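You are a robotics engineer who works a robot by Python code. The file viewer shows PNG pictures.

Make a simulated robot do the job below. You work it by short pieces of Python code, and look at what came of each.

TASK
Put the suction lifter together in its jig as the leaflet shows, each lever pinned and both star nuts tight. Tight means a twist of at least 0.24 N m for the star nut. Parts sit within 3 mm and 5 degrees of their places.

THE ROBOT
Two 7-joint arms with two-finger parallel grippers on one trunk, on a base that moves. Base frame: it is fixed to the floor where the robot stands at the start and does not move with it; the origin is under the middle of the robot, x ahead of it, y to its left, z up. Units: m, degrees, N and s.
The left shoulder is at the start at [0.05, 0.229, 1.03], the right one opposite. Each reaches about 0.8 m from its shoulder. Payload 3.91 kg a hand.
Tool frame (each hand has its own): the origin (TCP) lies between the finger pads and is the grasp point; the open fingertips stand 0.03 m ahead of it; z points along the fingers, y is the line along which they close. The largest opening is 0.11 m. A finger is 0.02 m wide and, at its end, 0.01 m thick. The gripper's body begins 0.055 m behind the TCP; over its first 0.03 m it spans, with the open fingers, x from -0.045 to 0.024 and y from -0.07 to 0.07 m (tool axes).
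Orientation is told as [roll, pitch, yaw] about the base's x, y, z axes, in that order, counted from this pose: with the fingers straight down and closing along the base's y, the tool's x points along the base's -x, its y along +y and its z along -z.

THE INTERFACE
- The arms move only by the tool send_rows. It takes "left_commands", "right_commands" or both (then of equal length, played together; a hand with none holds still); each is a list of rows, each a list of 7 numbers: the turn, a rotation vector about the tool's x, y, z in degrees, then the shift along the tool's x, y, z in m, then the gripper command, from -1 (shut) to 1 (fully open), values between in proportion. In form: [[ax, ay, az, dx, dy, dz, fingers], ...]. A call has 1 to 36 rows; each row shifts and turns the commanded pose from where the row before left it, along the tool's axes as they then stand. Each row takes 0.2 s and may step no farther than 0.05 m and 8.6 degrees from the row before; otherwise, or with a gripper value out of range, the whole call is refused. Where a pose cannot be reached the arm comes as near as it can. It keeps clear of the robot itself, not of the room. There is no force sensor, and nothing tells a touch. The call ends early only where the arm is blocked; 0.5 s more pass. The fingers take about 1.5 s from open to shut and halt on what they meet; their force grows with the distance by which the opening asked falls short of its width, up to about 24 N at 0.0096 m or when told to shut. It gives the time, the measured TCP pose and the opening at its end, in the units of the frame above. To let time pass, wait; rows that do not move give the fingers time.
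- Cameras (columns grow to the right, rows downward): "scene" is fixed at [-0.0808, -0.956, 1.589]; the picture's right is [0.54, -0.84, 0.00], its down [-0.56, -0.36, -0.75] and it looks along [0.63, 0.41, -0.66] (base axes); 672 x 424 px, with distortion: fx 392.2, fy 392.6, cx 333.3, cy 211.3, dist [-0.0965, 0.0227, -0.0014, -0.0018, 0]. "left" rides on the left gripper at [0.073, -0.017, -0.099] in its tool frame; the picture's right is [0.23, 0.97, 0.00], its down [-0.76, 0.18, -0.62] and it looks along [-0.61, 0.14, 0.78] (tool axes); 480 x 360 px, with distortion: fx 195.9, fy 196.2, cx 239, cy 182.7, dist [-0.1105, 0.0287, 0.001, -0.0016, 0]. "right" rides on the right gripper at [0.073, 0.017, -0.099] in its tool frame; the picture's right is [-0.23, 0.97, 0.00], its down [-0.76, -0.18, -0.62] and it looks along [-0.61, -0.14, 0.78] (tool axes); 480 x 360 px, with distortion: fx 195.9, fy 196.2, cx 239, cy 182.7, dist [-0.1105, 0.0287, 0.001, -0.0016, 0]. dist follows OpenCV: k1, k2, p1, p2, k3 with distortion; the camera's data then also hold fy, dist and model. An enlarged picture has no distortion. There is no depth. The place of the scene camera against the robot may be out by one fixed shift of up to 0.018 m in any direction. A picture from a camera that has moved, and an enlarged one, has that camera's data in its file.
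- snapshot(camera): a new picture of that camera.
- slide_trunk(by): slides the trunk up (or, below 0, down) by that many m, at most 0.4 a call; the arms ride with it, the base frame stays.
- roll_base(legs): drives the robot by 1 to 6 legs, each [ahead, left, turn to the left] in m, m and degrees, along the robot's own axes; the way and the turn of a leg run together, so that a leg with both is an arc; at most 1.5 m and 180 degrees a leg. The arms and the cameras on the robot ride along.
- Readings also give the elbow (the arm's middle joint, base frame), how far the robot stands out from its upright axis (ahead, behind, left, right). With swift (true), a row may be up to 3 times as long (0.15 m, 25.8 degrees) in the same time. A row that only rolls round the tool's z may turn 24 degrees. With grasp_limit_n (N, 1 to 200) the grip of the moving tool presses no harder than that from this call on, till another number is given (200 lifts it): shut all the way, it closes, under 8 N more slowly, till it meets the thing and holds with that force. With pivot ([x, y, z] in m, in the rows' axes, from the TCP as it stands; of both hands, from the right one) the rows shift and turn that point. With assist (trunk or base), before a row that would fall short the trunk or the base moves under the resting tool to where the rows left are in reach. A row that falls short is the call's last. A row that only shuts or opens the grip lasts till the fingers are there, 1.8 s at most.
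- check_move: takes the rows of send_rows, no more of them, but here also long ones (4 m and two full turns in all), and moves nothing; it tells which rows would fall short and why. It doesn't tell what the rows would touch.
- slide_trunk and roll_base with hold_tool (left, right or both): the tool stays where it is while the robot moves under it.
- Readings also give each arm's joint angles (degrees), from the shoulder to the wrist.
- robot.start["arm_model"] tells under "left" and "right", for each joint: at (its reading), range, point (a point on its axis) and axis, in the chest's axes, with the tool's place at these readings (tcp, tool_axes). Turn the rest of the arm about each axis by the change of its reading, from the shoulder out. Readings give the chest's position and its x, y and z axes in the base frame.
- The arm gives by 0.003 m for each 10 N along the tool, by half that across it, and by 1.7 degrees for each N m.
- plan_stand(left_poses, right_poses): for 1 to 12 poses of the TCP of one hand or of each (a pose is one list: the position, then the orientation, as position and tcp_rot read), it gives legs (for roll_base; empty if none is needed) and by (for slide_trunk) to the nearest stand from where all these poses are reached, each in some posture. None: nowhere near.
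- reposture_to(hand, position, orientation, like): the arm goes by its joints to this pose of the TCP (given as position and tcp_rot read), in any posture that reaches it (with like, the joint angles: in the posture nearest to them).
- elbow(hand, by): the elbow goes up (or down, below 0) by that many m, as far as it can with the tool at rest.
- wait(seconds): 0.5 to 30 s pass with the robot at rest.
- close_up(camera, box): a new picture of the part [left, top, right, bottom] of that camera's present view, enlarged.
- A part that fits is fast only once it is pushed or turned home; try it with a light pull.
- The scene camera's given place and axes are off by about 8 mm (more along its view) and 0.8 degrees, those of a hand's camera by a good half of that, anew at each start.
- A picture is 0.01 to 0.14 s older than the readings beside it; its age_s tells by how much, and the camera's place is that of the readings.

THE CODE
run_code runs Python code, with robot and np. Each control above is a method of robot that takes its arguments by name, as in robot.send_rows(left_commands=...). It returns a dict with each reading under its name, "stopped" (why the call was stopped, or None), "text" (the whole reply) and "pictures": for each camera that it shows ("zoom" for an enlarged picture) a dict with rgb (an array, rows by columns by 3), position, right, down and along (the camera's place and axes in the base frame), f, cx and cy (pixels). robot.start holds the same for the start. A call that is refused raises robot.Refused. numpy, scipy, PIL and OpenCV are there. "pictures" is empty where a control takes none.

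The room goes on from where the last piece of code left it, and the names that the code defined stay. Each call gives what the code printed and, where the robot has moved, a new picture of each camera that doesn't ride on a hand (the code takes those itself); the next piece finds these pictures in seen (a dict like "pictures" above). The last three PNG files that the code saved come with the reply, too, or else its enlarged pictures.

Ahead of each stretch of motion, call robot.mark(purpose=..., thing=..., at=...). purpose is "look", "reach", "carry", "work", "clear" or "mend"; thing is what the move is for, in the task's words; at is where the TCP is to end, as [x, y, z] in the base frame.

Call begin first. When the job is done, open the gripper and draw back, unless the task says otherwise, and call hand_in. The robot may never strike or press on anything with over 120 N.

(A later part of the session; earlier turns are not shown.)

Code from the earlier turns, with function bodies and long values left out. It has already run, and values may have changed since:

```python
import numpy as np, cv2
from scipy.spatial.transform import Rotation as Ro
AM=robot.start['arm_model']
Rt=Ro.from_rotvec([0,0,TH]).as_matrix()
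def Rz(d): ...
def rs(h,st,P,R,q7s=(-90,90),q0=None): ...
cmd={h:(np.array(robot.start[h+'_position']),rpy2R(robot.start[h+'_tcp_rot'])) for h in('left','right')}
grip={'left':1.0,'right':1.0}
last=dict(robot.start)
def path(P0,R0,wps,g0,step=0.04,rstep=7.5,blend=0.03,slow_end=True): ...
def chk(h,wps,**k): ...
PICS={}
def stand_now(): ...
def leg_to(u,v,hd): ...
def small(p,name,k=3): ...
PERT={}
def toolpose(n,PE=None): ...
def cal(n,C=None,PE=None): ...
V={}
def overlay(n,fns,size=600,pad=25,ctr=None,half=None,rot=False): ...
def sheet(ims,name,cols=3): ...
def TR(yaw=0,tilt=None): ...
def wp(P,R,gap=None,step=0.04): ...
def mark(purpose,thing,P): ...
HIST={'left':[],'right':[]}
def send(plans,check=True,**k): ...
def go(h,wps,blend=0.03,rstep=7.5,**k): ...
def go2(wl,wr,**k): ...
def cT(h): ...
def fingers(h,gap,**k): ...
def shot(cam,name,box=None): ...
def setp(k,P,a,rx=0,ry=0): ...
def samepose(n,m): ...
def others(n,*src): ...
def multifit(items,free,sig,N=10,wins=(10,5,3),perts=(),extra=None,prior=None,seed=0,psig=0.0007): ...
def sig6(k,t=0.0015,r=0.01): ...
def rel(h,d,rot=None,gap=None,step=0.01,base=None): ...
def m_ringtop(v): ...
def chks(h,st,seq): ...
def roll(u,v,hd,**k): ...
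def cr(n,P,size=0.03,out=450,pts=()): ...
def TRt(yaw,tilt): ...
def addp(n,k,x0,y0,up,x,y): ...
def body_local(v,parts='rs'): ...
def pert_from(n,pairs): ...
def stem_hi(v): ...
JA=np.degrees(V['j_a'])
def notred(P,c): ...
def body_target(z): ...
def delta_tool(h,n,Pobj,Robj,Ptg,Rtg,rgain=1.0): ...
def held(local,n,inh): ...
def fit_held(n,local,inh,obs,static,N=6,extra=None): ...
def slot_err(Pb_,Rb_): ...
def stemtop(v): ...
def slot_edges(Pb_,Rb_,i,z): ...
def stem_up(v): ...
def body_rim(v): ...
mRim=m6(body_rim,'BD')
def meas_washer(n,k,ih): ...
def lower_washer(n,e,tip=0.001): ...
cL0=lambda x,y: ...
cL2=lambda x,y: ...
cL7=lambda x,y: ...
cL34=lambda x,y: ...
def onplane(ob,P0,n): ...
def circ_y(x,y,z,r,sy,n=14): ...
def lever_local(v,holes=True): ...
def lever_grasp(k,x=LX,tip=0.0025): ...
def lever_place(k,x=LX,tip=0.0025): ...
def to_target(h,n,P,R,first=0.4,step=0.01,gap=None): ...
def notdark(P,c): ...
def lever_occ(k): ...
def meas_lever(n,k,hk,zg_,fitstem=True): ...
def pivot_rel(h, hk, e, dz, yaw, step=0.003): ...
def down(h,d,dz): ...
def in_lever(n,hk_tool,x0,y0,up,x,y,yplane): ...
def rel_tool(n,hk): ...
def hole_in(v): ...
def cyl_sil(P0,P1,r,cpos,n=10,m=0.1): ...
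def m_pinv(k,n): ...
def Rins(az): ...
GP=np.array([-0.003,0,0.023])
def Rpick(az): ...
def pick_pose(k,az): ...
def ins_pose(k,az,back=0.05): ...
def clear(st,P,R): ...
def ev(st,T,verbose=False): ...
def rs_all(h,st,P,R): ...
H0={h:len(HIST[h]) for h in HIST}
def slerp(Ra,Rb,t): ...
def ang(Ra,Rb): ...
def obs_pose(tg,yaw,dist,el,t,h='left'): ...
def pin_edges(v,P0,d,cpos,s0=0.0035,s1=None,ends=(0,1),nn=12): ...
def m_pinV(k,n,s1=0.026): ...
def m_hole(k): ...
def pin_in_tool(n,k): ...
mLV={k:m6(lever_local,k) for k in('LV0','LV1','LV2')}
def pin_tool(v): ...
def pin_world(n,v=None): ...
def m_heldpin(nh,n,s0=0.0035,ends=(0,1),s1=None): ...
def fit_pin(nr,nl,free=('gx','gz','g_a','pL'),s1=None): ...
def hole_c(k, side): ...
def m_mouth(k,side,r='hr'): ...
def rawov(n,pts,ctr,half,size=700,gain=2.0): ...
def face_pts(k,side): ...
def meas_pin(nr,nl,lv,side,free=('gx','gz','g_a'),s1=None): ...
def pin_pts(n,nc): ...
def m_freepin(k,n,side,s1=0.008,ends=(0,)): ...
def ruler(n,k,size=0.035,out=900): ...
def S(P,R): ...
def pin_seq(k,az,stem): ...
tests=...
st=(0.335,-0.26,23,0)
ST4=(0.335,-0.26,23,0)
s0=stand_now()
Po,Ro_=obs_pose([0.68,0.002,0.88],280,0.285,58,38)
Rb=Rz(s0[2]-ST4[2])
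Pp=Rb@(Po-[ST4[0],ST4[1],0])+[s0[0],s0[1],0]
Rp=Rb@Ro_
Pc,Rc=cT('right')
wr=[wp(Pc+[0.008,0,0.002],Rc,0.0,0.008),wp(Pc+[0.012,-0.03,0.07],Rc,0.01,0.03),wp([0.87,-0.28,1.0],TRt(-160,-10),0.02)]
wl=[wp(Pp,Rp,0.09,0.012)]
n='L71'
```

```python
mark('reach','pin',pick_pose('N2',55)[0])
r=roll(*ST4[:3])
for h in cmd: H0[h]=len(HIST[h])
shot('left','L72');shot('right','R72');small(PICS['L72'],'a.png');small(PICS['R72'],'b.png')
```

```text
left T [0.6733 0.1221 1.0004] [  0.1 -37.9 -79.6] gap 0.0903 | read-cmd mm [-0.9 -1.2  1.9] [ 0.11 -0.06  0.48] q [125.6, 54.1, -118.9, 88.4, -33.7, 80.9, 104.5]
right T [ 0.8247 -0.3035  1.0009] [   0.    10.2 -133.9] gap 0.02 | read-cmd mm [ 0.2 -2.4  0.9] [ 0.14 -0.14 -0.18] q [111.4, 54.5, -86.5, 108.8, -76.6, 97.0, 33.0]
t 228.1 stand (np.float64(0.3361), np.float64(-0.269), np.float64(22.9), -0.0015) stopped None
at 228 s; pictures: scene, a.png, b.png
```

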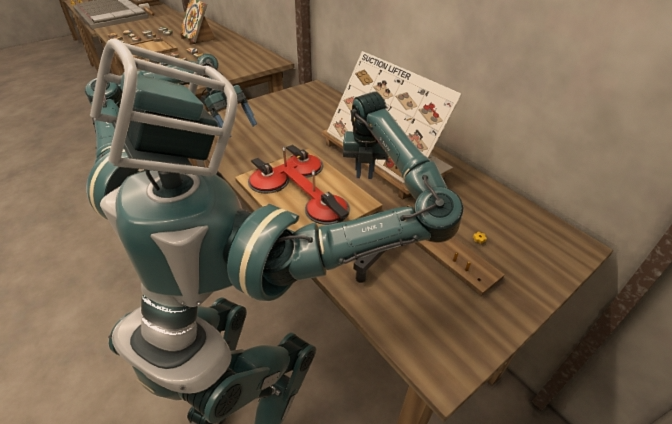

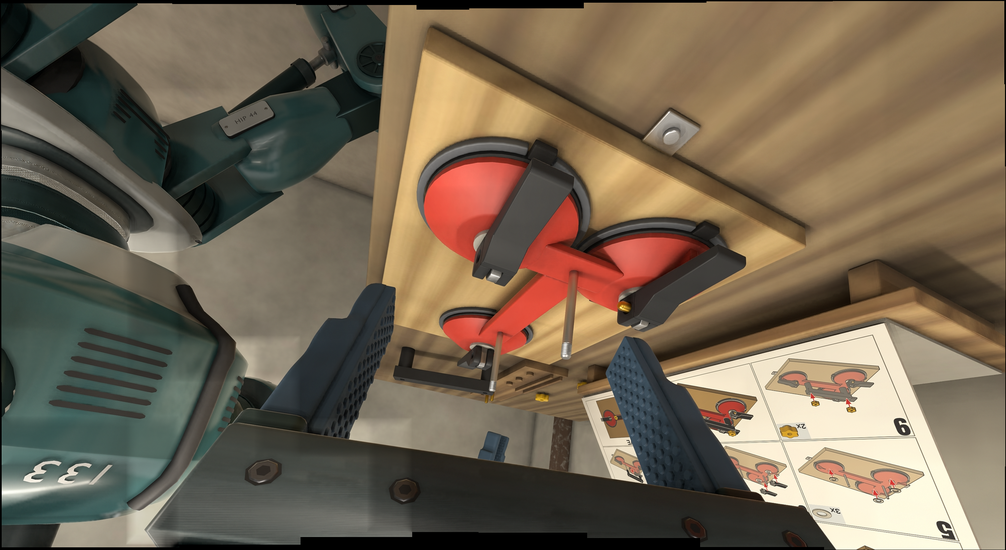

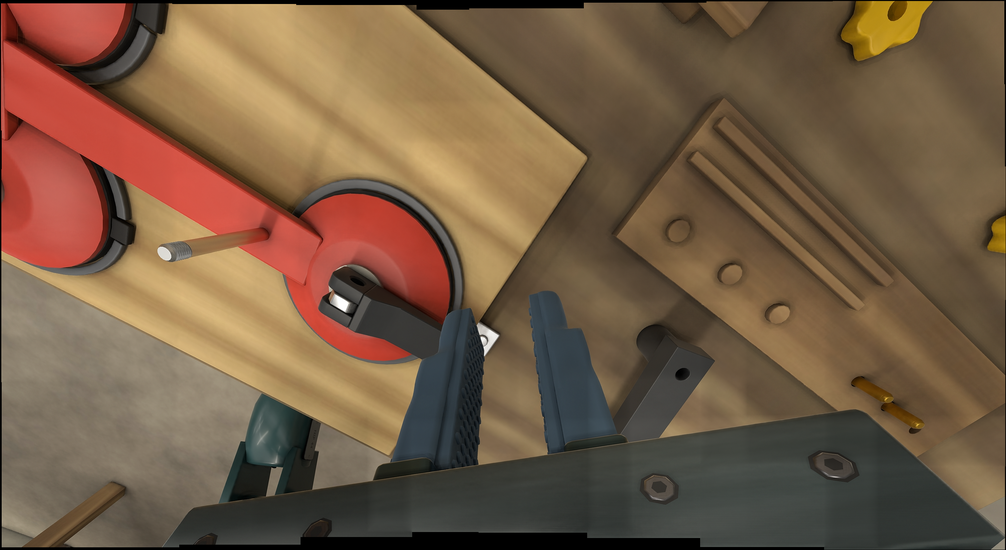

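```python
for n in('L72','R72'):
    multifit([(m_ringtop,[n]),(mRim,[n]),(mLV['LV1' if n[0]=='L' else 'LV0'],[n])],[],{},N=10,perts=[n],psig=0.0015,wins=(14,7,3))
    print(np.degrees(PERT[n][3:]).round(2))
AZ=50
P,R=pick_pose('N2',AZ);w=Rz(AZ)@[1,0,0]
wr=[wp([0.83,-0.52,0.985],TRt(-131,-45),0.02),wp(P-0.04*w+[0,0,0.05],R,0.02),wp(P-0.025*w+[0,0,0.012],R,0.02,0.02)]
print(chk('right',wr)[:100])
go('right',wr)
n='R73';shot('right',n);small(PICS[n],'a.png')
ms={k:m_pinV(k,n,0.026) for k in('N1','N2')}
multifit([(ms[k],[n]) for k in ms],[],{},N=16,perts=[n],psig=0.0015,wins=(20,8,3))
sheet([overlay(n,[ms['N2'],ms['N1']],700)],'b.png')
```

```text
scores [170, 171, 168, 172, 169, 162, 171, 173, 165, 170]
{'L72': [0.2, 1.2, -0.4]}
L72:169/0.91 L72:66/0.37 L72:60/0.71
[ 0.02 -0.02 -0.04]
scores [127, 127, 127, 126, 127, 128, 127, 127, 126, 127]
{'R72': [-0.2, -0.1, -0.6]}
R72:104/0.62 R72:44/0.56 R72:51/0.50
[ 0.01 -0.01 -0.04]
every row is in reach
right T [ 0.8709 -0.657   0.878 ] [   0.3   70.3 -130.1] gap 0.02 | read-cmd mm [-2.7 -1.8 -0.3] [ 0.16 -0.27 -0.38] q [129.0, 125.6, -117.7, 93.0, -48.3, 60.2, -70.2]
t 230.9 stand (np.float64(0.3359), np.float64(-0.2694), np.float64(22.9), -0.0015) stopped None
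scores [63, 63, 63, 63, 63, 7, 63, 63, 42, 63, 63, 63, 63, 63, 41, 42]
{'R73': [1.2, -0.9, 0.2]}
R73:34/0.12 R73:33/0.19
at 231 s; pictures: scene, a.png, b.png
```

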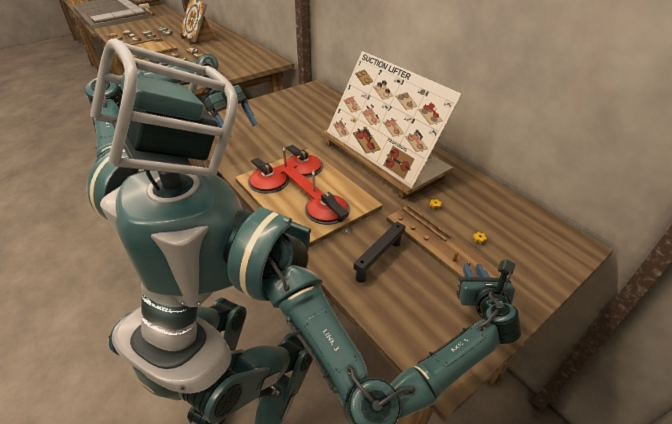

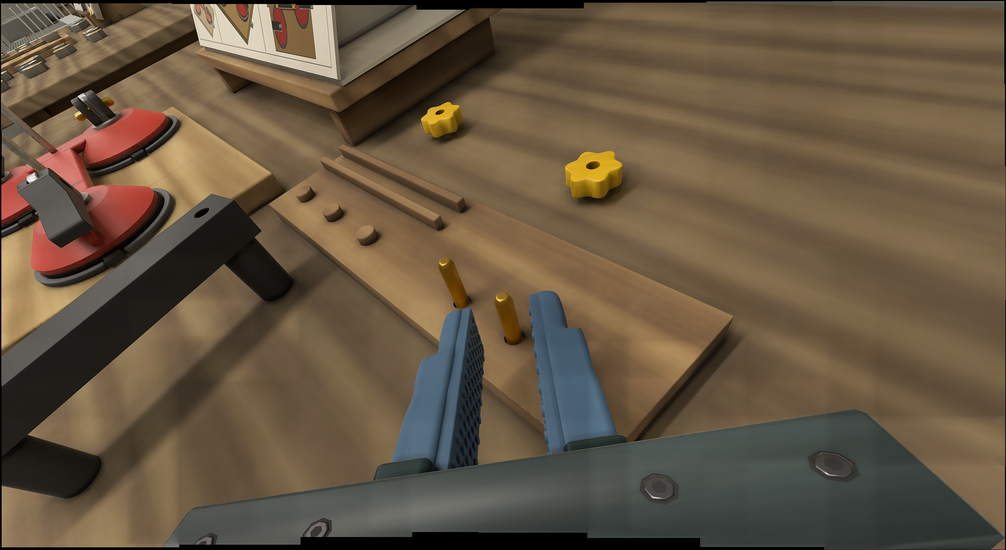

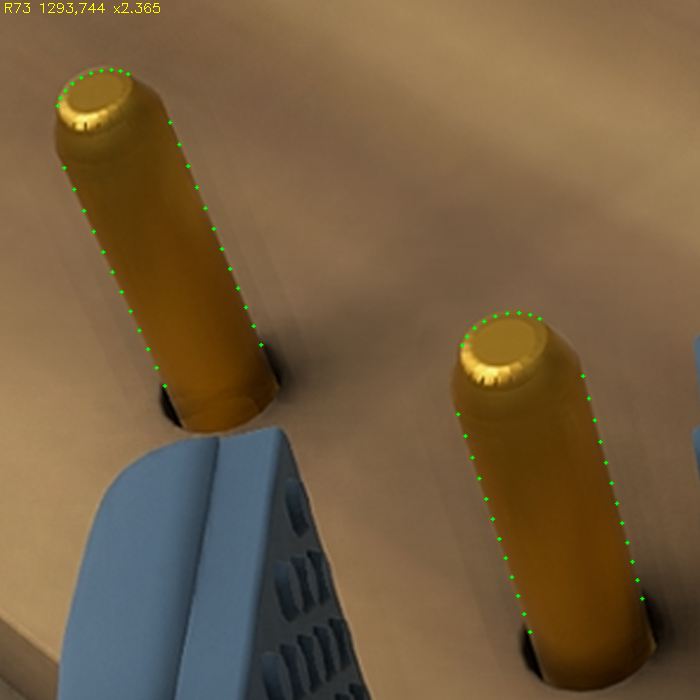

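```python
def pin_in(k,n0,n,az,ks):
    P,R=pick_pose(k,az)
    Pt_,Rt_=toolpose(n0);d=P-Pt_;dr=Ro.from_matrix(R@Rt_.T).as_rotvec(degrees=True);print(d*1000,dr)
    go('right',[rel('right',d*[0.6,0.6,0.75],dr*0.5,0.02,0.012),rel('right',d,dr*0.5,0.02,0.006)],blend=0.005)
    shot('right',n,box=[100,40,380,240])
    ms={j:m_pinV(j,n,0.026 if j==k else 0.015) for j in ks}
    multifit([(ms[j],[n]) for j in ms],[],{},N=10,perts=[n],psig=0.001,wins=(14,7,3))
    print(pin_in_tool(n,k)*1000,GP)
    sheet([overlay(n,[ms[k]],700,half=260)],'a.png')
pin_in('N2','R73','R74',AZ,('N1','N2'))
```

```text
[ 17.57444806  21.83780307 -12.03021552] [-0.2493429   0.2538326   0.33220975]
right T [ 0.8906 -0.6343  0.865 ] [   0.2   70.2 -129.9] gap 0.02 | read-cmd mm [-0.5 -1.  -1.3] [ 0.23 -0.31 -0.25] q [132.0, 123.4, -123.9, 93.5, -49.0, 55.4, -70.1]
t 232.1 stand (np.float64(0.3359), np.float64(-0.2694), np.float64(22.9), -0.001) stopped None
scores [57, 57, 57, 57, 56, 6, 58, 57, 57, 57]
{'R74': [1.1, -0.7, 0.7]}
R74:33/0.16 R74:33/0.30
[-2.86917834 -0.62028805 20.75480883] [-0.003  0.     0.023]
at 232 s; pictures: scene, a.png
```

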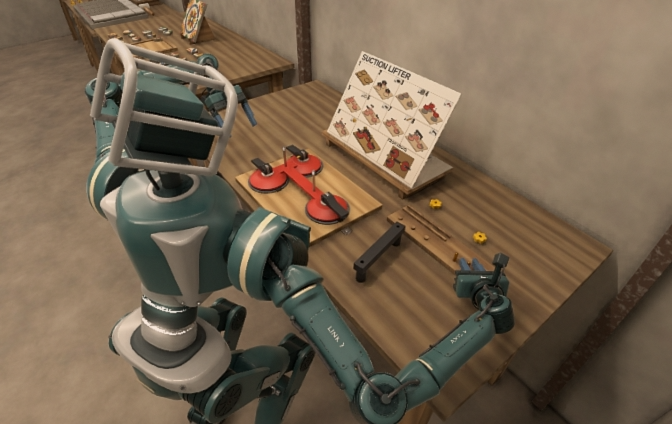

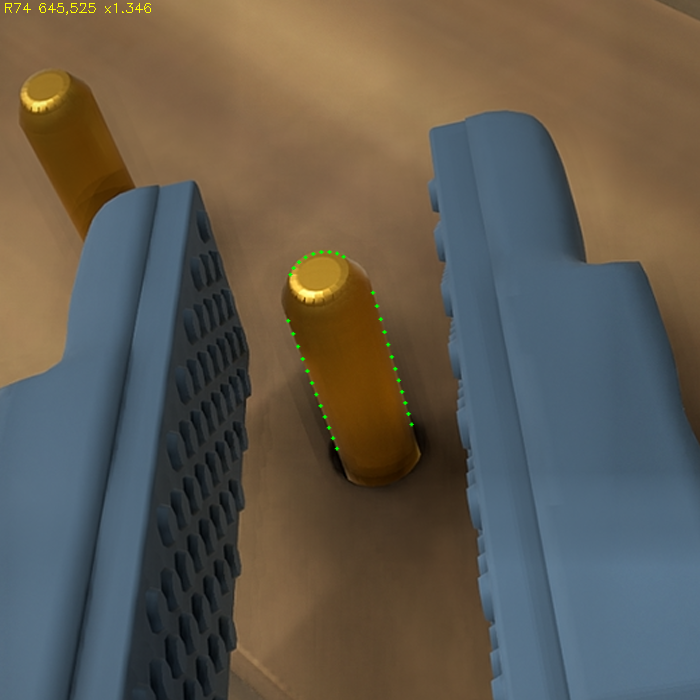

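```python
Pc,Rc=cT('right');d=Rc@np.array([0.0,-0.0006,-0.0026])
go('right',[rel('right',d,step=0.003)])
n='R75';shot('right',n,box=[100,40,380,240])
ms={j:m_pinV(j,n,0.026 if j=='N2' else 0.015) for j in ('N1','N2')}
multifit([(ms[j],[n]) for j in ms],[],{},N=10,perts=[n],psig=0.001,wins=(14,7,3))
g=pin_in_tool(n,'N2');print(g*1000)
sheet([overlay(n,[ms['N2']],500,half=260)],'a.png')
```

```text
right T [ 0.8876 -0.6365  0.8673] [   0.2   70.2 -130.2] gap 0.02 | read-cmd mm [-1.6 -1.7  0.1] [ 0.23 -0.31 -0.55] q [131.6, 123.9, -123.1, 93.7, -49.0, 55.8, -70.1]
t 232.6 stand (np.float64(0.3359), np.float64(-0.2694), np.float64(22.9), -0.001) stopped None
scores [59, 59, 59, 59, 59, 15, 59, 59, 59, 59]
{'R75': [1.4, -0.3, 0.4]}
R75:33/0.28 R75:33/0.36
[-3.09302353e+00 -1.37130279e-02  2.42220098e+01]
at 233 s; pictures: scene, a.png
```

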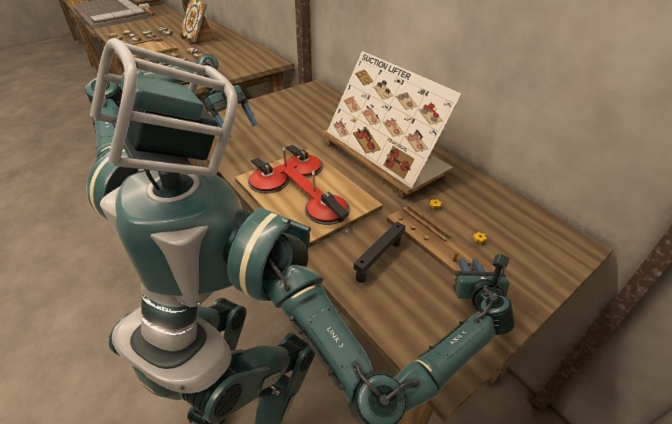

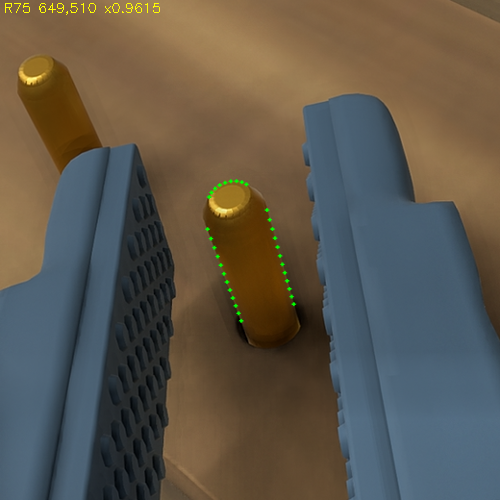

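```python
fingers('right',0)
Pi,Ri=ins_pose('P1',JA,0.06)
mark('carry','pin',Pi)
Pc,Rc=cT('right')
wr=[wp(Pc+[0,0,0.016],Rc,None,0.006),wp(Pc+[0,0,0.06],Rc,None,0.025),wp([0.76,-0.45,1.0],TRt(-90,-20)),wp([Pi[0]+0.01,Pi[1]-0.12,0.97],TRt(-25,12)),wp(Pi+[-0.002,-0.012,0.018],Ri,None,0.03),wp(Pi+[0,0.0015,0.002],Ri,None,0.01)]
print(last['right_finger_gap'],chk('right',wr)[:200])
pl=path(*cmd['right'],wr[:2],grip['right'],blend=0.003);pl=pl[:-1]+path(pl[-2][0],pl[-2][1],wr[1:],grip['right'])
print(len(pl),[np.round(Rt.T@p[0],3).tolist() for p in pl[:8]])
send({'right':pl})
shot('right','R76');shot('left','L76');small(PICS['R76'],'a.png');small(PICS['L76'],'b.png')
```

```text
right T [ 0.8877 -0.6364  0.8673] [   0.2   70.2 -130.2] gap 0.0069 | read-cmd mm [-1.5 -1.6  0.1] [ 0.23 -0.31 -0.55] q [131.5, 123.9, -123.1, 93.7, -49.0, 55.8, -70.1]
t 233.4 stand (np.float64(0.3359), np.float64(-0.2694), np.float64(22.9), -0.001) stopped None
0.0069 every row is in reach
30 [[0.889, -0.635, 0.872], [0.889, -0.635, 0.878], [0.889, -0.635, 0.884], [0.889, -0.635, 0.905], [0.887, -0.632, 0.925], [0.875, -0.614, 0.935], [0.86, -0.593, 0.944], [0.845, -0.572, 0.952]]
right T [0.6264 0.0031 0.9048] [  0.1 -20.3  -0.8] gap 0.0069 | read-cmd mm [ 2.  -1.3  1.4] [ 0.09 -0.3  -0.23] q [110.7, -13.9, -97.5, 86.5, -86.2, 89.9, -57.6]
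t 239.8 stand (np.float64(0.3359), np.float64(-0.2694), np.float64(22.9), 0.0) stopped None
at 240 s; pictures: scene, a.png, b.png
```

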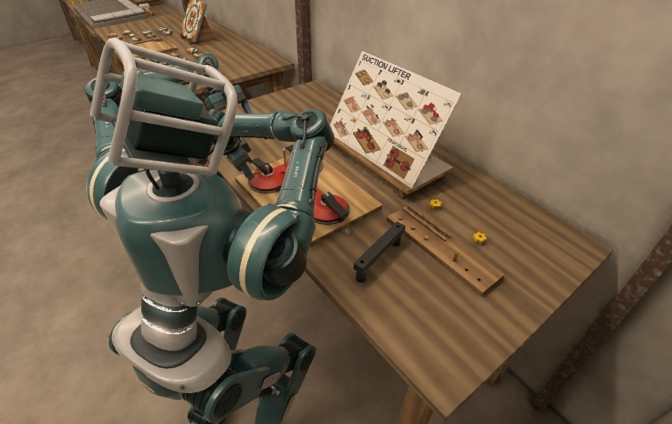

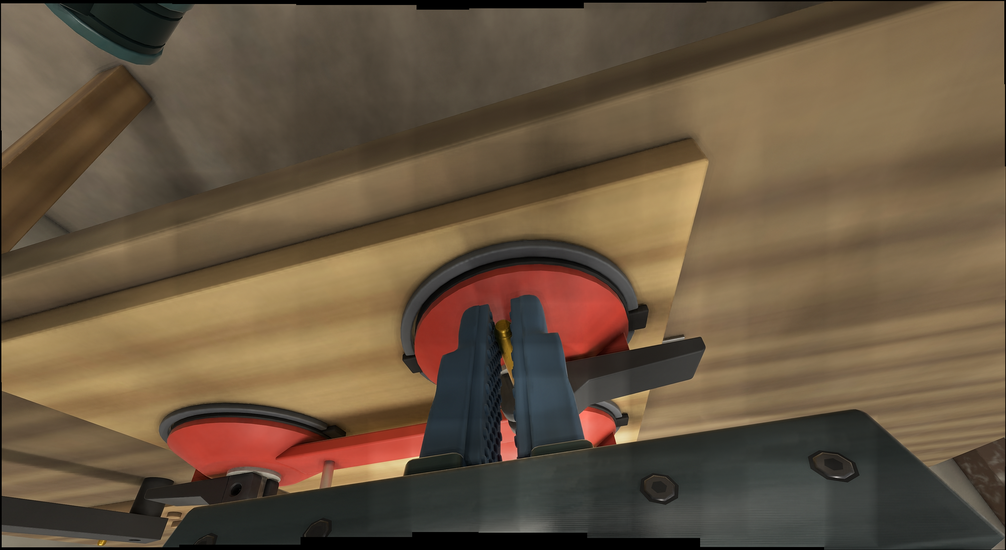

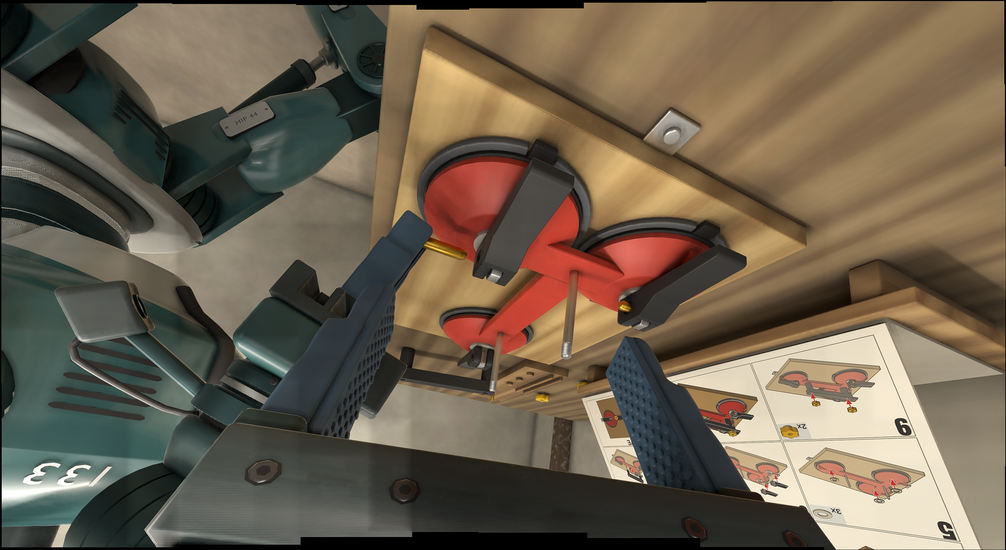

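```python
def meas_pin(nr,nl,lv,side,free=('gx','gz'),s1=None,others_lv=('LV1',)):
    others(nl,nr)
    multifit([(m_ringtop,[nr]),(mRim,[nr]),(mLV[lv],[nr])],[],{},N=14,perts=[nr],psig=0.0012)
    multifit([(m_ringtop,[nl]),(mRim,[nl]),(mLV[lv],[nl])],[],{},N=8,perts=[nl],psig=0.001)
    ims=fit_pin(nr,nl,free,s1)
    p,d=pin_world(nr);tip=p+d*V['pL'];c=hole_c(lv,side);t=(c[0]-p[0])/d[0];e=p+d*t-c
    print('tip',tip.round(4),'dir',d.round(4),'to face mm',round((t-V['pL'])*1000,2),'miss v,z mm',(e[1:]*1000).round(2),'end out mm',round(t*1000,2))
    pp=pin_edges(V,p,d,cal(nl)['position'],s0=0.018,s1=s1,ends=(),nn=8)[0]
    return t-V['pL'],e,[ims[0],rawov(nl,np.r_[pp,face_pts(lv,side)],c+[0.012*side,0,0],110,600,1.5),rawov(nr,face_pts(lv,side),c,130,600)]
V.update(gx=-0.0025,gz=0.022,gy=0,g_a=0)
g,e,ims=meas_pin('R76','L76','LV1',-1);sheet(ims,'a.png')
```

```text
scores [88, 88, 87, 88, 87, 31, 87, 87, 88, 88, 87, 87, 88, 88]
{'R76': [0.0, 0.5, 0.6]}
R76:96/0.49 R76:36/1.23 R76:19/2.44
scores [160, 158, 158, 161, 160, 98, 158, 160]
{'L76': [0.4, 1.2, -0.5]}
L76:157/0.78 L76:64/0.30 L76:60/0.84
scores [38, 38, 38, 38, 38, 38, 38, 38, 38, 38]
gx=-1.90(0.10) gz=23.56(0.09)
R76:9/1.10 L76:36/0.18
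tip [0.6724 0.0026 0.884 ] dir [ 0.9999 -0.0132  0.003 ] to face mm 9.52 miss v,z mm [0.48 2.84] end out mm 53.52
at 240 s; pictures: a.png
```

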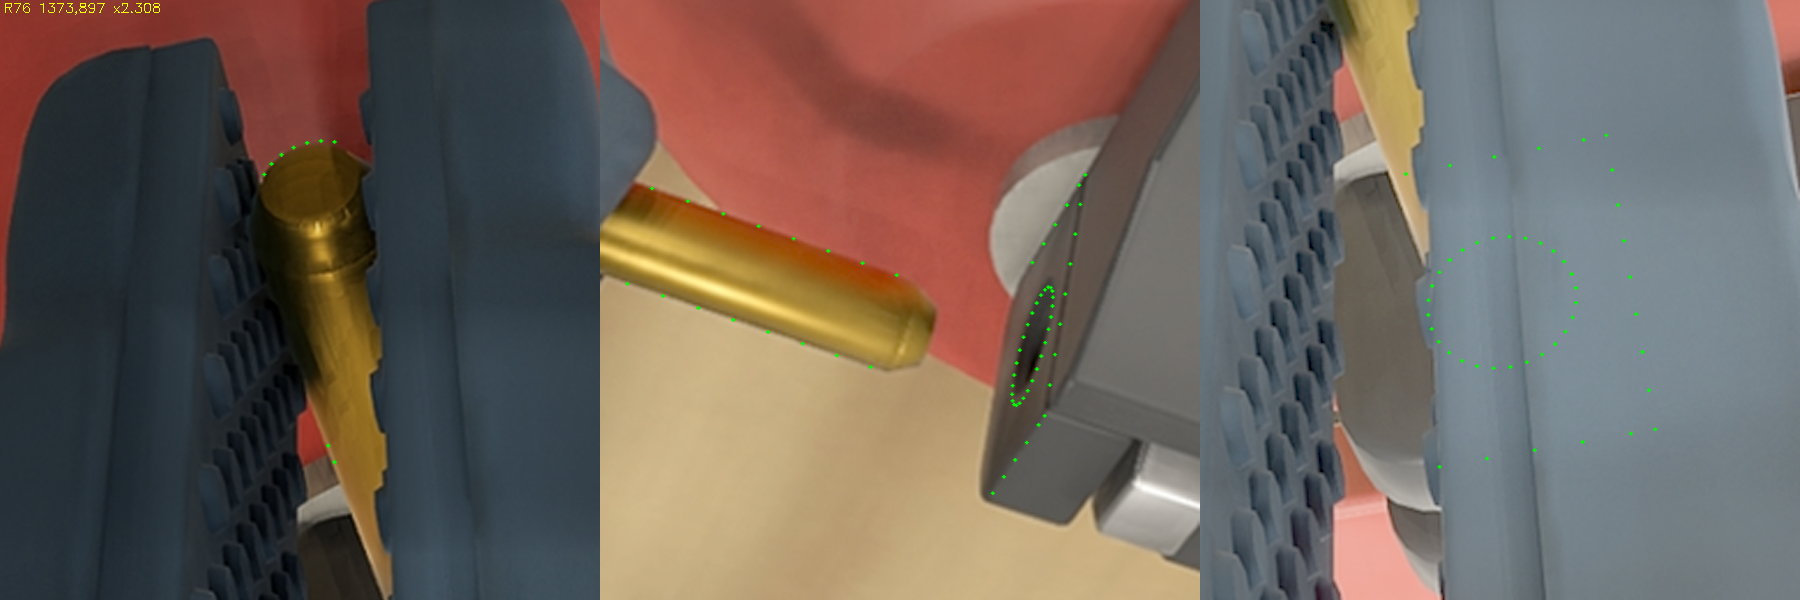

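```python
w=np.array([1,-0.008,0]);dd=w*0.007+[0,-0.0005,-0.0032]
mark('work','pin',cT('right')[0]+w*0.034+[0,0,-0.003])
go('right',[rel('right',dd*[0.4,0.9,0.9],step=0.004),rel('right',dd,step=0.003)],blend=0.002)
shot('right','R77');shot('left','L77')
g,e,ims=meas_pin('R77','L77','LV1',-1);sheet(ims,'a.png')
```

```text
right T [0.6329 0.0021 0.9019] [  0.1 -20.3  -0.8] gap 0.0069 | read-cmd mm [ 1.5 -1.8  1.7] [ 0.09 -0.3  -0.23] q [110.2, -13.3, -98.2, 86.3, -86.7, 89.4, -58.4]
t 240.6 stand (np.float64(0.3359), np.float64(-0.2694), np.float64(22.9), 0.0) stopped None
scores [75, 73, 75, 73, 75, 61, 75, 75, 78, 75, 75, 75, 76, 75]
{'R77': [-0.3, 0.2, 0.3]}
R77:94/0.63 R77:28/1.45 R77:19/0.26
scores [143, 140, 115, 144, 141, 89, 141, 144]
{'L77': [0.4, 1.2, -0.4]}
L77:144/0.82 L77:54/0.35 L77:59/0.78
scores [32, 32, 32, 32, 32, 31, 32, 31, 32, 32]
gx=-0.81(0.12) gz=22.98(0.10)
R77:3/1.50 L77:36/0.14
tip [0.6782 0.0023 0.8802] dir [ 0.9999 -0.0139  0.0032] to face mm 3.73 miss v,z mm [ 0.26 -0.95] end out mm 47.73
at 241 s; pictures: scene, a.png
```

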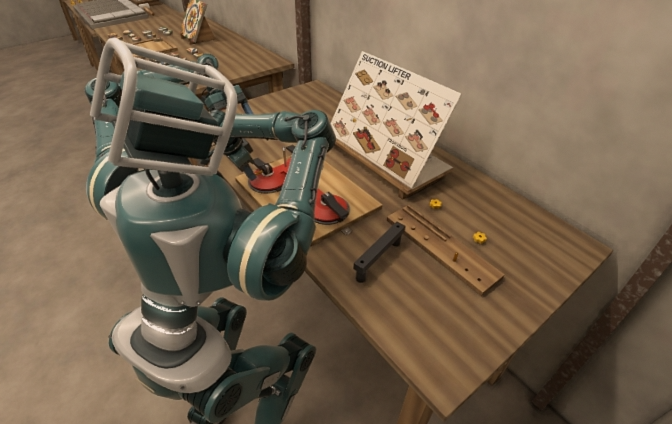

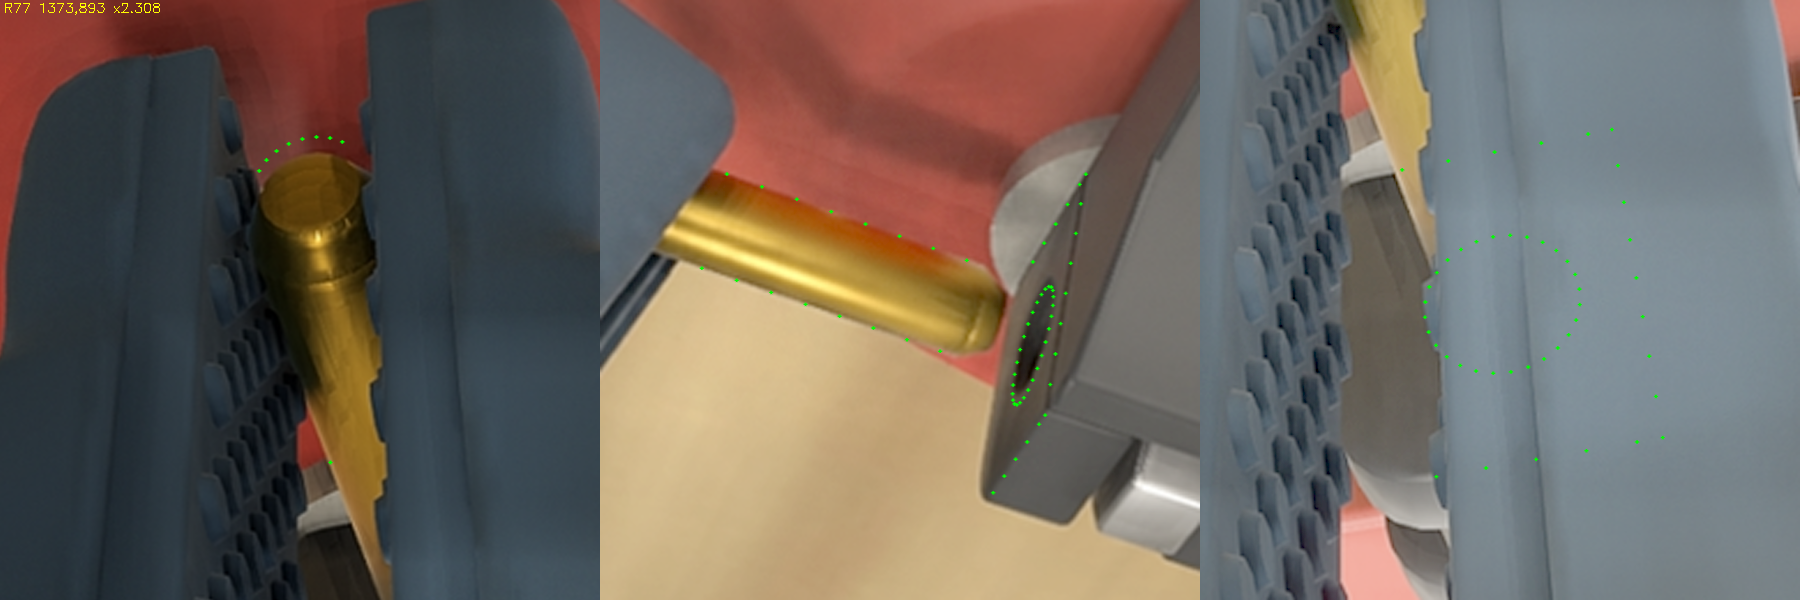

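```python
V.update(gx=-0.002,gz=0.0234)
go('right',[rel('right',w*0.002+[0,-0.0001,0.0009],step=0.002),rel('right',w*0.0105+[0,-0.0001,0.0009],step=0.003)],blend=0.001)
shot('right','R78');shot('left','L78')
g,e,ims=meas_pin('R78','L78','LV1',-1,s1=0.032);sheet(ims,'a.png')
```

```text
right T [0.642  0.0021 0.9023] [  0.1 -20.2  -0.7] gap 0.0069 | read-cmd mm [ 0.1 -1.6  1.2] [ 0.09 -0.2  -0.13] q [110.1, -12.5, -98.4, 85.7, -86.9, 89.2, -59.8]
t 241.9 stand (np.float64(0.3359), np.float64(-0.2694), np.float64(22.9), 0.0) stopped None
scores [75, 76, 76, 75, 75, 21, 76, 76, 74, 77, 77, 76, 75, 77]
{'R78': [0.2, 0.5, -0.2]}
R78:104/0.89 R78:37/0.95 R78:9/3.46
scores [123, 123, 122, 123, 124, 125, 125, 125]
{'L78': [0.1, 0.5, -0.9]}
L78:147/0.87 L78:51/0.73 L78:59/1.74
scores [29, 29, 29, 29, 29, 29, 29, 29, 29, 29]
gx=-1.66(0.13) gz=22.90(0.13)
R78:9/0.25 L78:24/0.21
tip [0.6883 0.002  0.8811] dir [ 0.9999 -0.0149  0.0031] to face mm -6.36 miss v,z mm [ 0.09 -0.08] end out mm 37.64
at 242 s; pictures: scene, a.png
```

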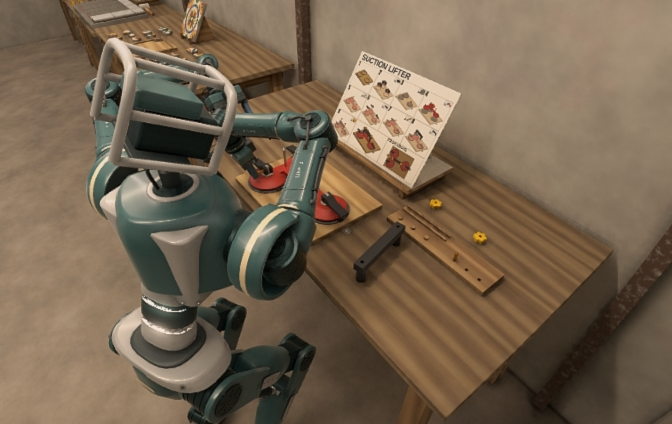

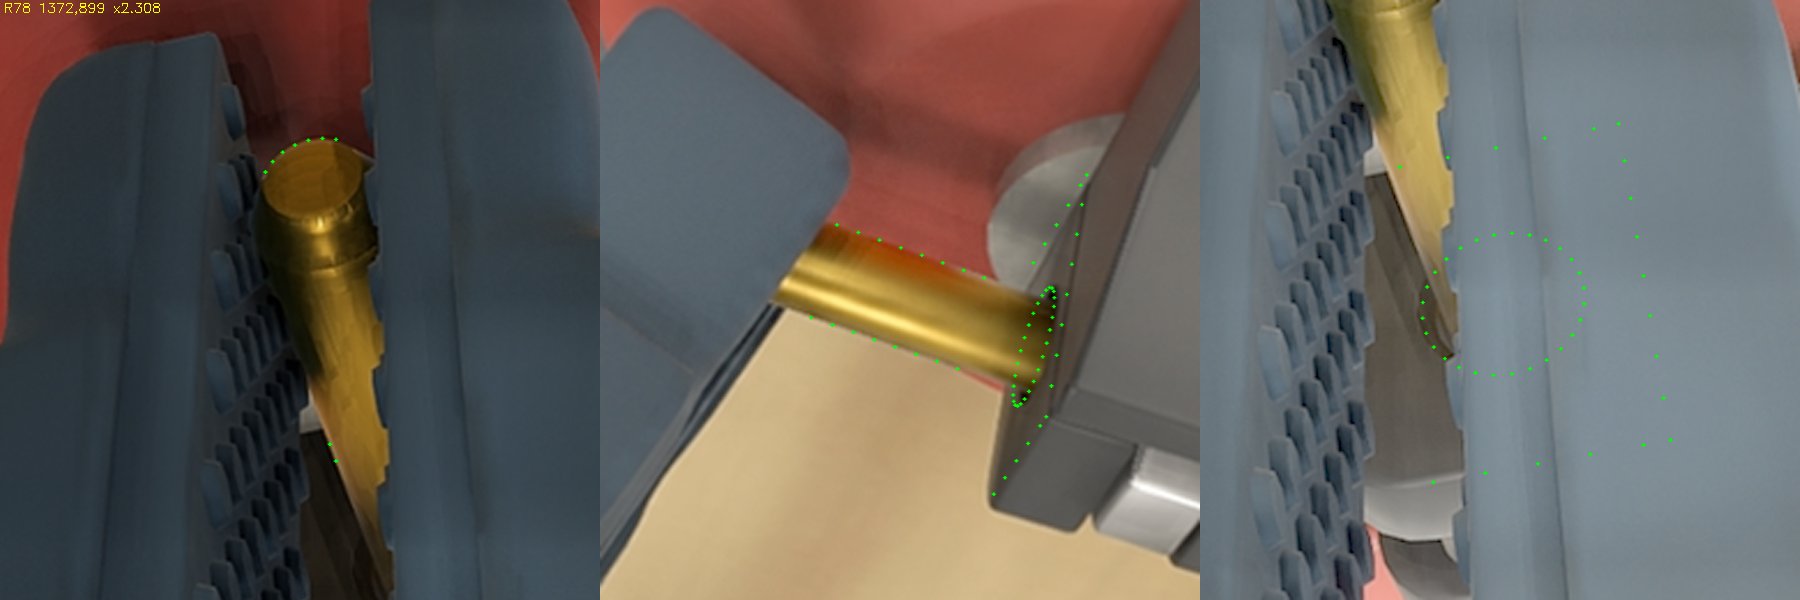

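```python
go('right',[rel('right',w*0.011+[0,0,-0.0002],step=0.003)])
shot('right','R79');shot('left','L79')
multifit([(m_ringtop,['L78']),(mRim,['L78'])],[],{},N=8,perts=['L78'],psig=0.001)
multifit([(mLV['LV1'],['L78'])],['LV1_u','LV1_a'],sig6('LV1',0.0007,0.01),N=8)
g,e,ims=meas_pin('R79','L79','LV1',-1,s1=0.023);sheet(ims,'a.png')
```

```text
right T [0.6523 0.0028 0.9014] [  0.1 -20.3  -0.6] gap 0.0069 | read-cmd mm [-0.6 -0.8  0.5] [ 0.09 -0.3  -0.03] q [109.8, -11.5, -98.8, 85.3, -87.3, 88.8, -61.2]
t 242.9 stand (np.float64(0.3359), np.float64(-0.2694), np.float64(22.9), 0.0) stopped None
scores [115, 114, 113, 114, 112, 114, 113, 114]
{'L78': [0.3, 0.8, -0.9]}
L78:148/0.75 L78:52/0.59
scores [36, 36, 36, 35, 36, 37, 35, 36]
LV1_u=695.37(0.10) LV1_a=-89.05(0.14)
L78:64/0.56
scores [89, 88, 88, 64, 88, 31, 89, 88, 65, 88, 89, 89, 88, 89]
{'R79': [-0.2, -0.3, 0.0]}
R79:104/0.57 R79:37/1.19 R79:23/1.39
scores [125, 126, 125, 126, 126, 125, 127, 125]
{'L79': [-0.8, 0.3, -0.6]}
L79:137/0.67 L79:52/0.95 L79:66/1.92
scores [26, 26, 26, 26, 26, 26, 26, 26, 26, 26]
gx=-1.56(0.13) gz=22.67(0.14)
R79:9/0.18 L79:24/0.37
tip [0.6982 0.002  0.8809] dir [ 0.9999 -0.0123  0.0038] to face mm -15.66 miss v,z mm [ 0.49 -0.32] end out mm 28.34
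at 243 s; pictures: scene, a.png
```

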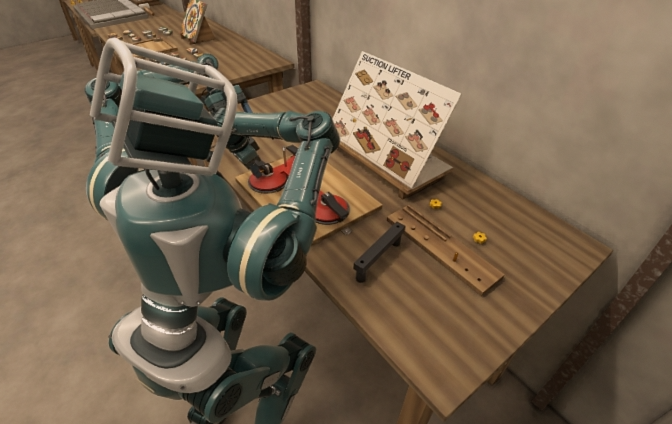

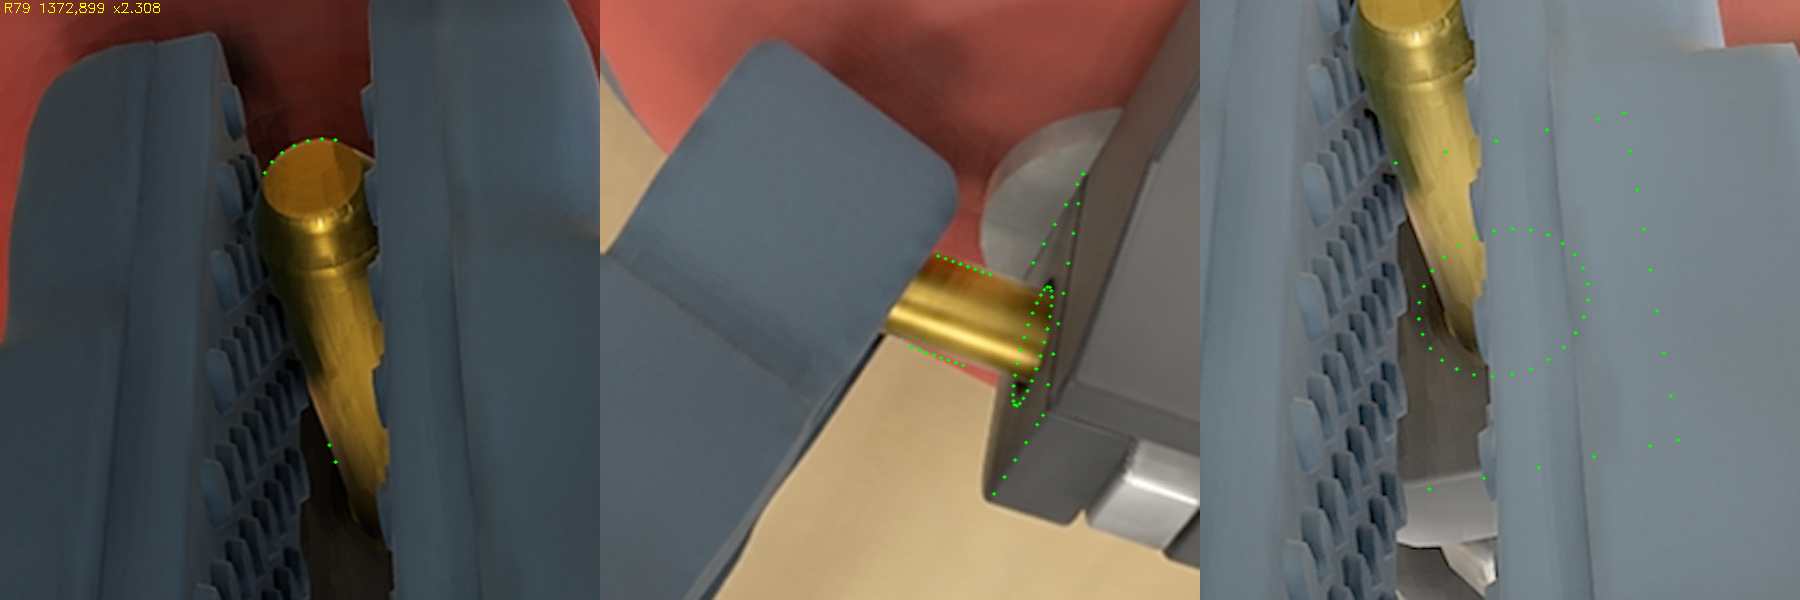

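```python
go('right',[rel('right',w*0.0085+[0,-0.0002,0.0002],step=0.003)])
shot('left','L80',box=[170,90,300,170])
fingers('right',0.016)
go('right',[rel('right',-w*0.0225+[0,0,-0.0005],step=0.008)])
shot('right','R81');shot('left','L81')
others('L81','R81')
for n in('L81','R81'): multifit([(m_ringtop,[n]),(mRim,[n])],[],{},N=10,perts=[n],psig=0.001)
samepose('L80','L81')
multifit([(mLV['LV1'],['L81','R81'])],['LV1_u','LV1_v','LV1_a'],sig6('LV1',0.0007,0.01),N=8)
c=hole_c('LV1',-1)
setp('Q1',[c[0]-0.0198,0.002,0.880],np.radians(JA))
multifit([(m_freepin('Q1',n,-1,0.017),[n]) for n in('L81','R81')],['Q1_u','Q1_v','Q1_z'],sig6('Q1',0.0009),N=12,wins=(12,6,3))
sheet([cr('L80',c-[0.008,0,0],0.035,600),overlay('L81',[m_freepin('Q1','L81',-1,0.017)],600,ctr=c-[0.008,0,0],half=140),overlay('R81',[m_freepin('Q1','R81',-1,0.017)],600,ctr=c-[0.008,0,0],half=170)],'a.png')
```

```text
right T [0.6621 0.0017 0.9015] [  0.3 -20.3  -0.7] gap 0.0069 | read-cmd mm [ 0.7 -1.6  0.4] [ 0.28 -0.3  -0.06] q [109.6, -10.7, -99.1, 84.7, -87.6, 88.5, -62.5]
t 243.8 stand (np.float64(0.3359), np.float64(-0.2694), np.float64(22.9), 0.0) stopped None
right T [0.6626 0.0015 0.9015] [  0.3 -20.3  -0.7] gap 0.016 | read-cmd mm [ 1.2 -1.8  0.4] [ 0.28 -0.3  -0.06] q [109.5, -10.7, -99.1, 84.7, -87.6, 88.5, -62.6]
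t 244.4 stand (np.float64(0.336), np.float64(-0.2694), np.float64(22.9), 0.0) stopped None
right T [0.6394 0.0013 0.9009] [  0.3 -20.3  -0.7] gap 0.016 | read-cmd mm [ 0.5 -2.2  0.3] [ 0.28 -0.3  -0.06] q [110.0, -12.4, -98.4, 86.5, -87.1, 89.0, -59.1]
t 245.4 stand (np.float64(0.3359), np.float64(-0.2694), np.float64(22.9), 0.0) stopped None
scores [108, 107, 107, 109, 107, 107, 107, 108, 107, 108]
{'L81': [-0.7, 0.6, -0.6]}
L81:144/0.76 L81:54/0.82
scores [73, 65, 67, 67, 64, 30, 66, 65, 65, 72]
{'R81': [1.0, 0.8, -0.5]}
R81:97/0.67 R81:33/1.01
scores [41, 41, 42, 41, 40, 41, 41, 41]
LV1_u=695.39(0.10) LV1_v=1.74(0.14) LV1_a=-90.04(0.14)
L81:66/0.62 R81:25/2.52
scores [30, 30, 30, 30, 18, 18, 30, 30, 30, 30, 30, 30]
Q1_u=664.94(0.14) Q1_v=1.79(0.10) Q1_z=879.37(0.13)
L81:27/0.59 R81:16/0.49
at 245 s; pictures: scene, a.png
```

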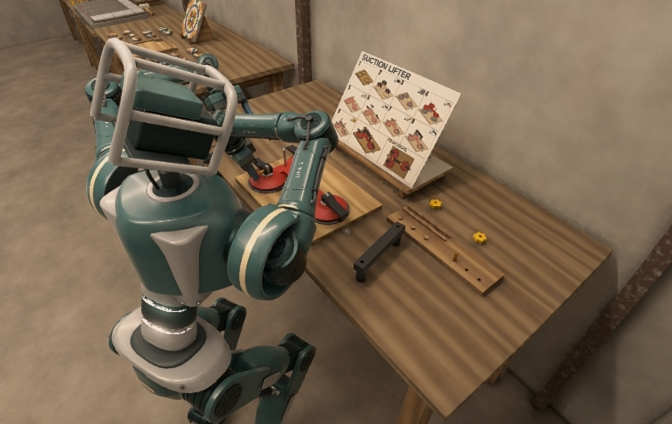

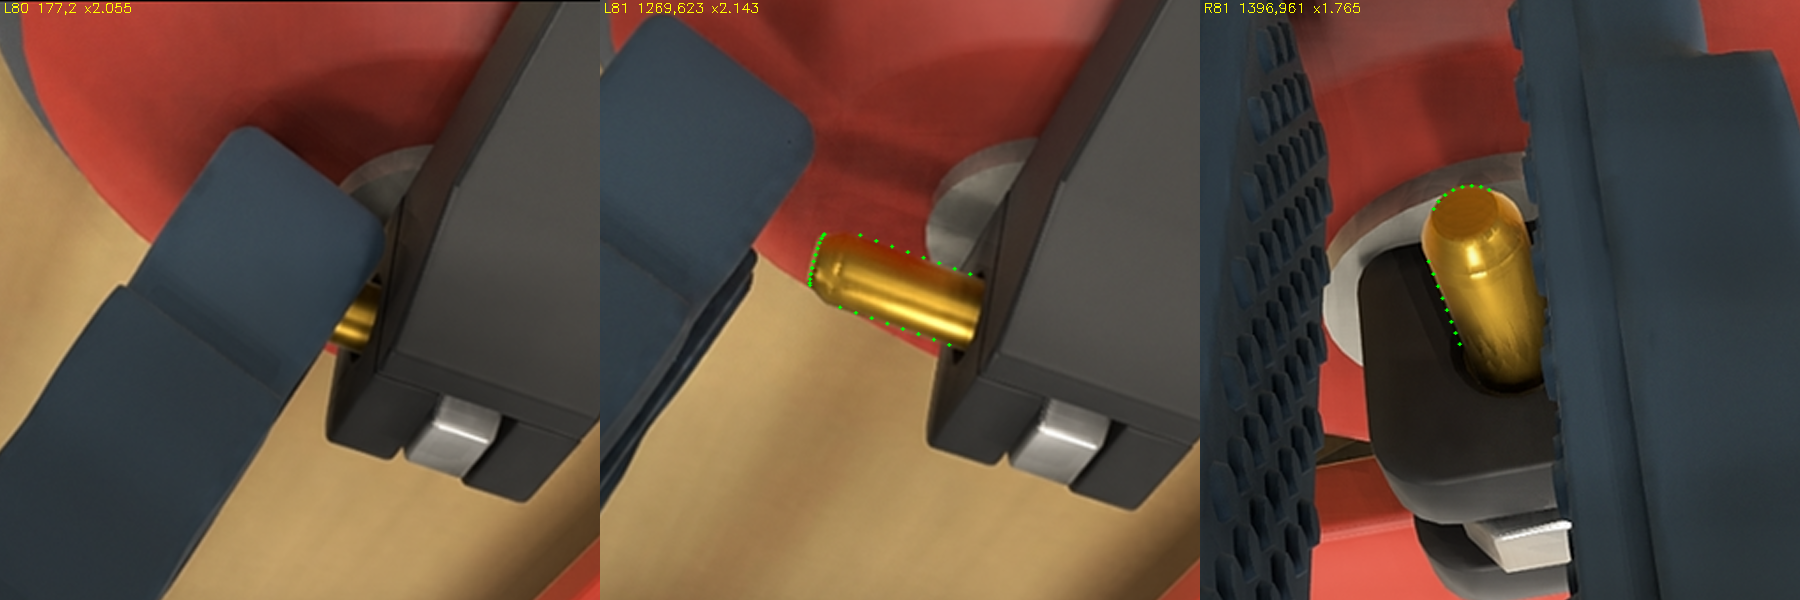

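```python
fingers('right',0)
go('right',[rel('right',w*0.005,step=0.005),rel('right',w*0.0144,step=0.003)],blend=0.001)
n='L82';shot('left',n);shot('right','R82');others(n,'R82')
multifit([(m_ringtop,[n]),(mRim,[n])],[],{},N=8,perts=[n],psig=0.001)
def ruler(n,k,size=0.035,out=900):
    u=V[k+'_u'];pts=[[u+x,V[k+'_v'],0.8805+z] for x in(-0.022,0,0.022) for z in np.linspace(-0.008,0.008,9)]
    return cr(n,[u,V[k+'_v'],0.8808],size,out,pts)
sheet([ruler(n,'P1')],'a.png')
```

```text
right T [0.6393 0.0012 0.901 ] [  0.3 -20.3  -0.7] gap 0.0 | read-cmd mm [ 0.4 -2.3  0.4] [ 0.28 -0.3  -0.06] q [110.0, -12.4, -98.4, 86.5, -87.1, 89.0, -59.1]
t 246.0 stand (np.float64(0.3359), np.float64(-0.2694), np.float64(22.9), 0.0) stopped None
right T [0.6527 0.0024 0.9017] [  0.3 -20.3  -0.7] gap 0.0 | read-cmd mm [-0.6 -0.9  1.1] [ 0.28 -0.3  -0.06] q [109.7, -11.4, -98.8, 85.2, -87.4, 88.8, -61.3]
t 247.3 stand (np.float64(0.3359), np.float64(-0.2694), np.float64(22.9), 0.0) stopped None
scores [107, 107, 107, 109, 107, 107, 107, 108]
{'L82': [-0.7, 0.5, -0.6]}
L82:136/0.68 L82:52/0.72
at 247 s; pictures: scene, a.png
```

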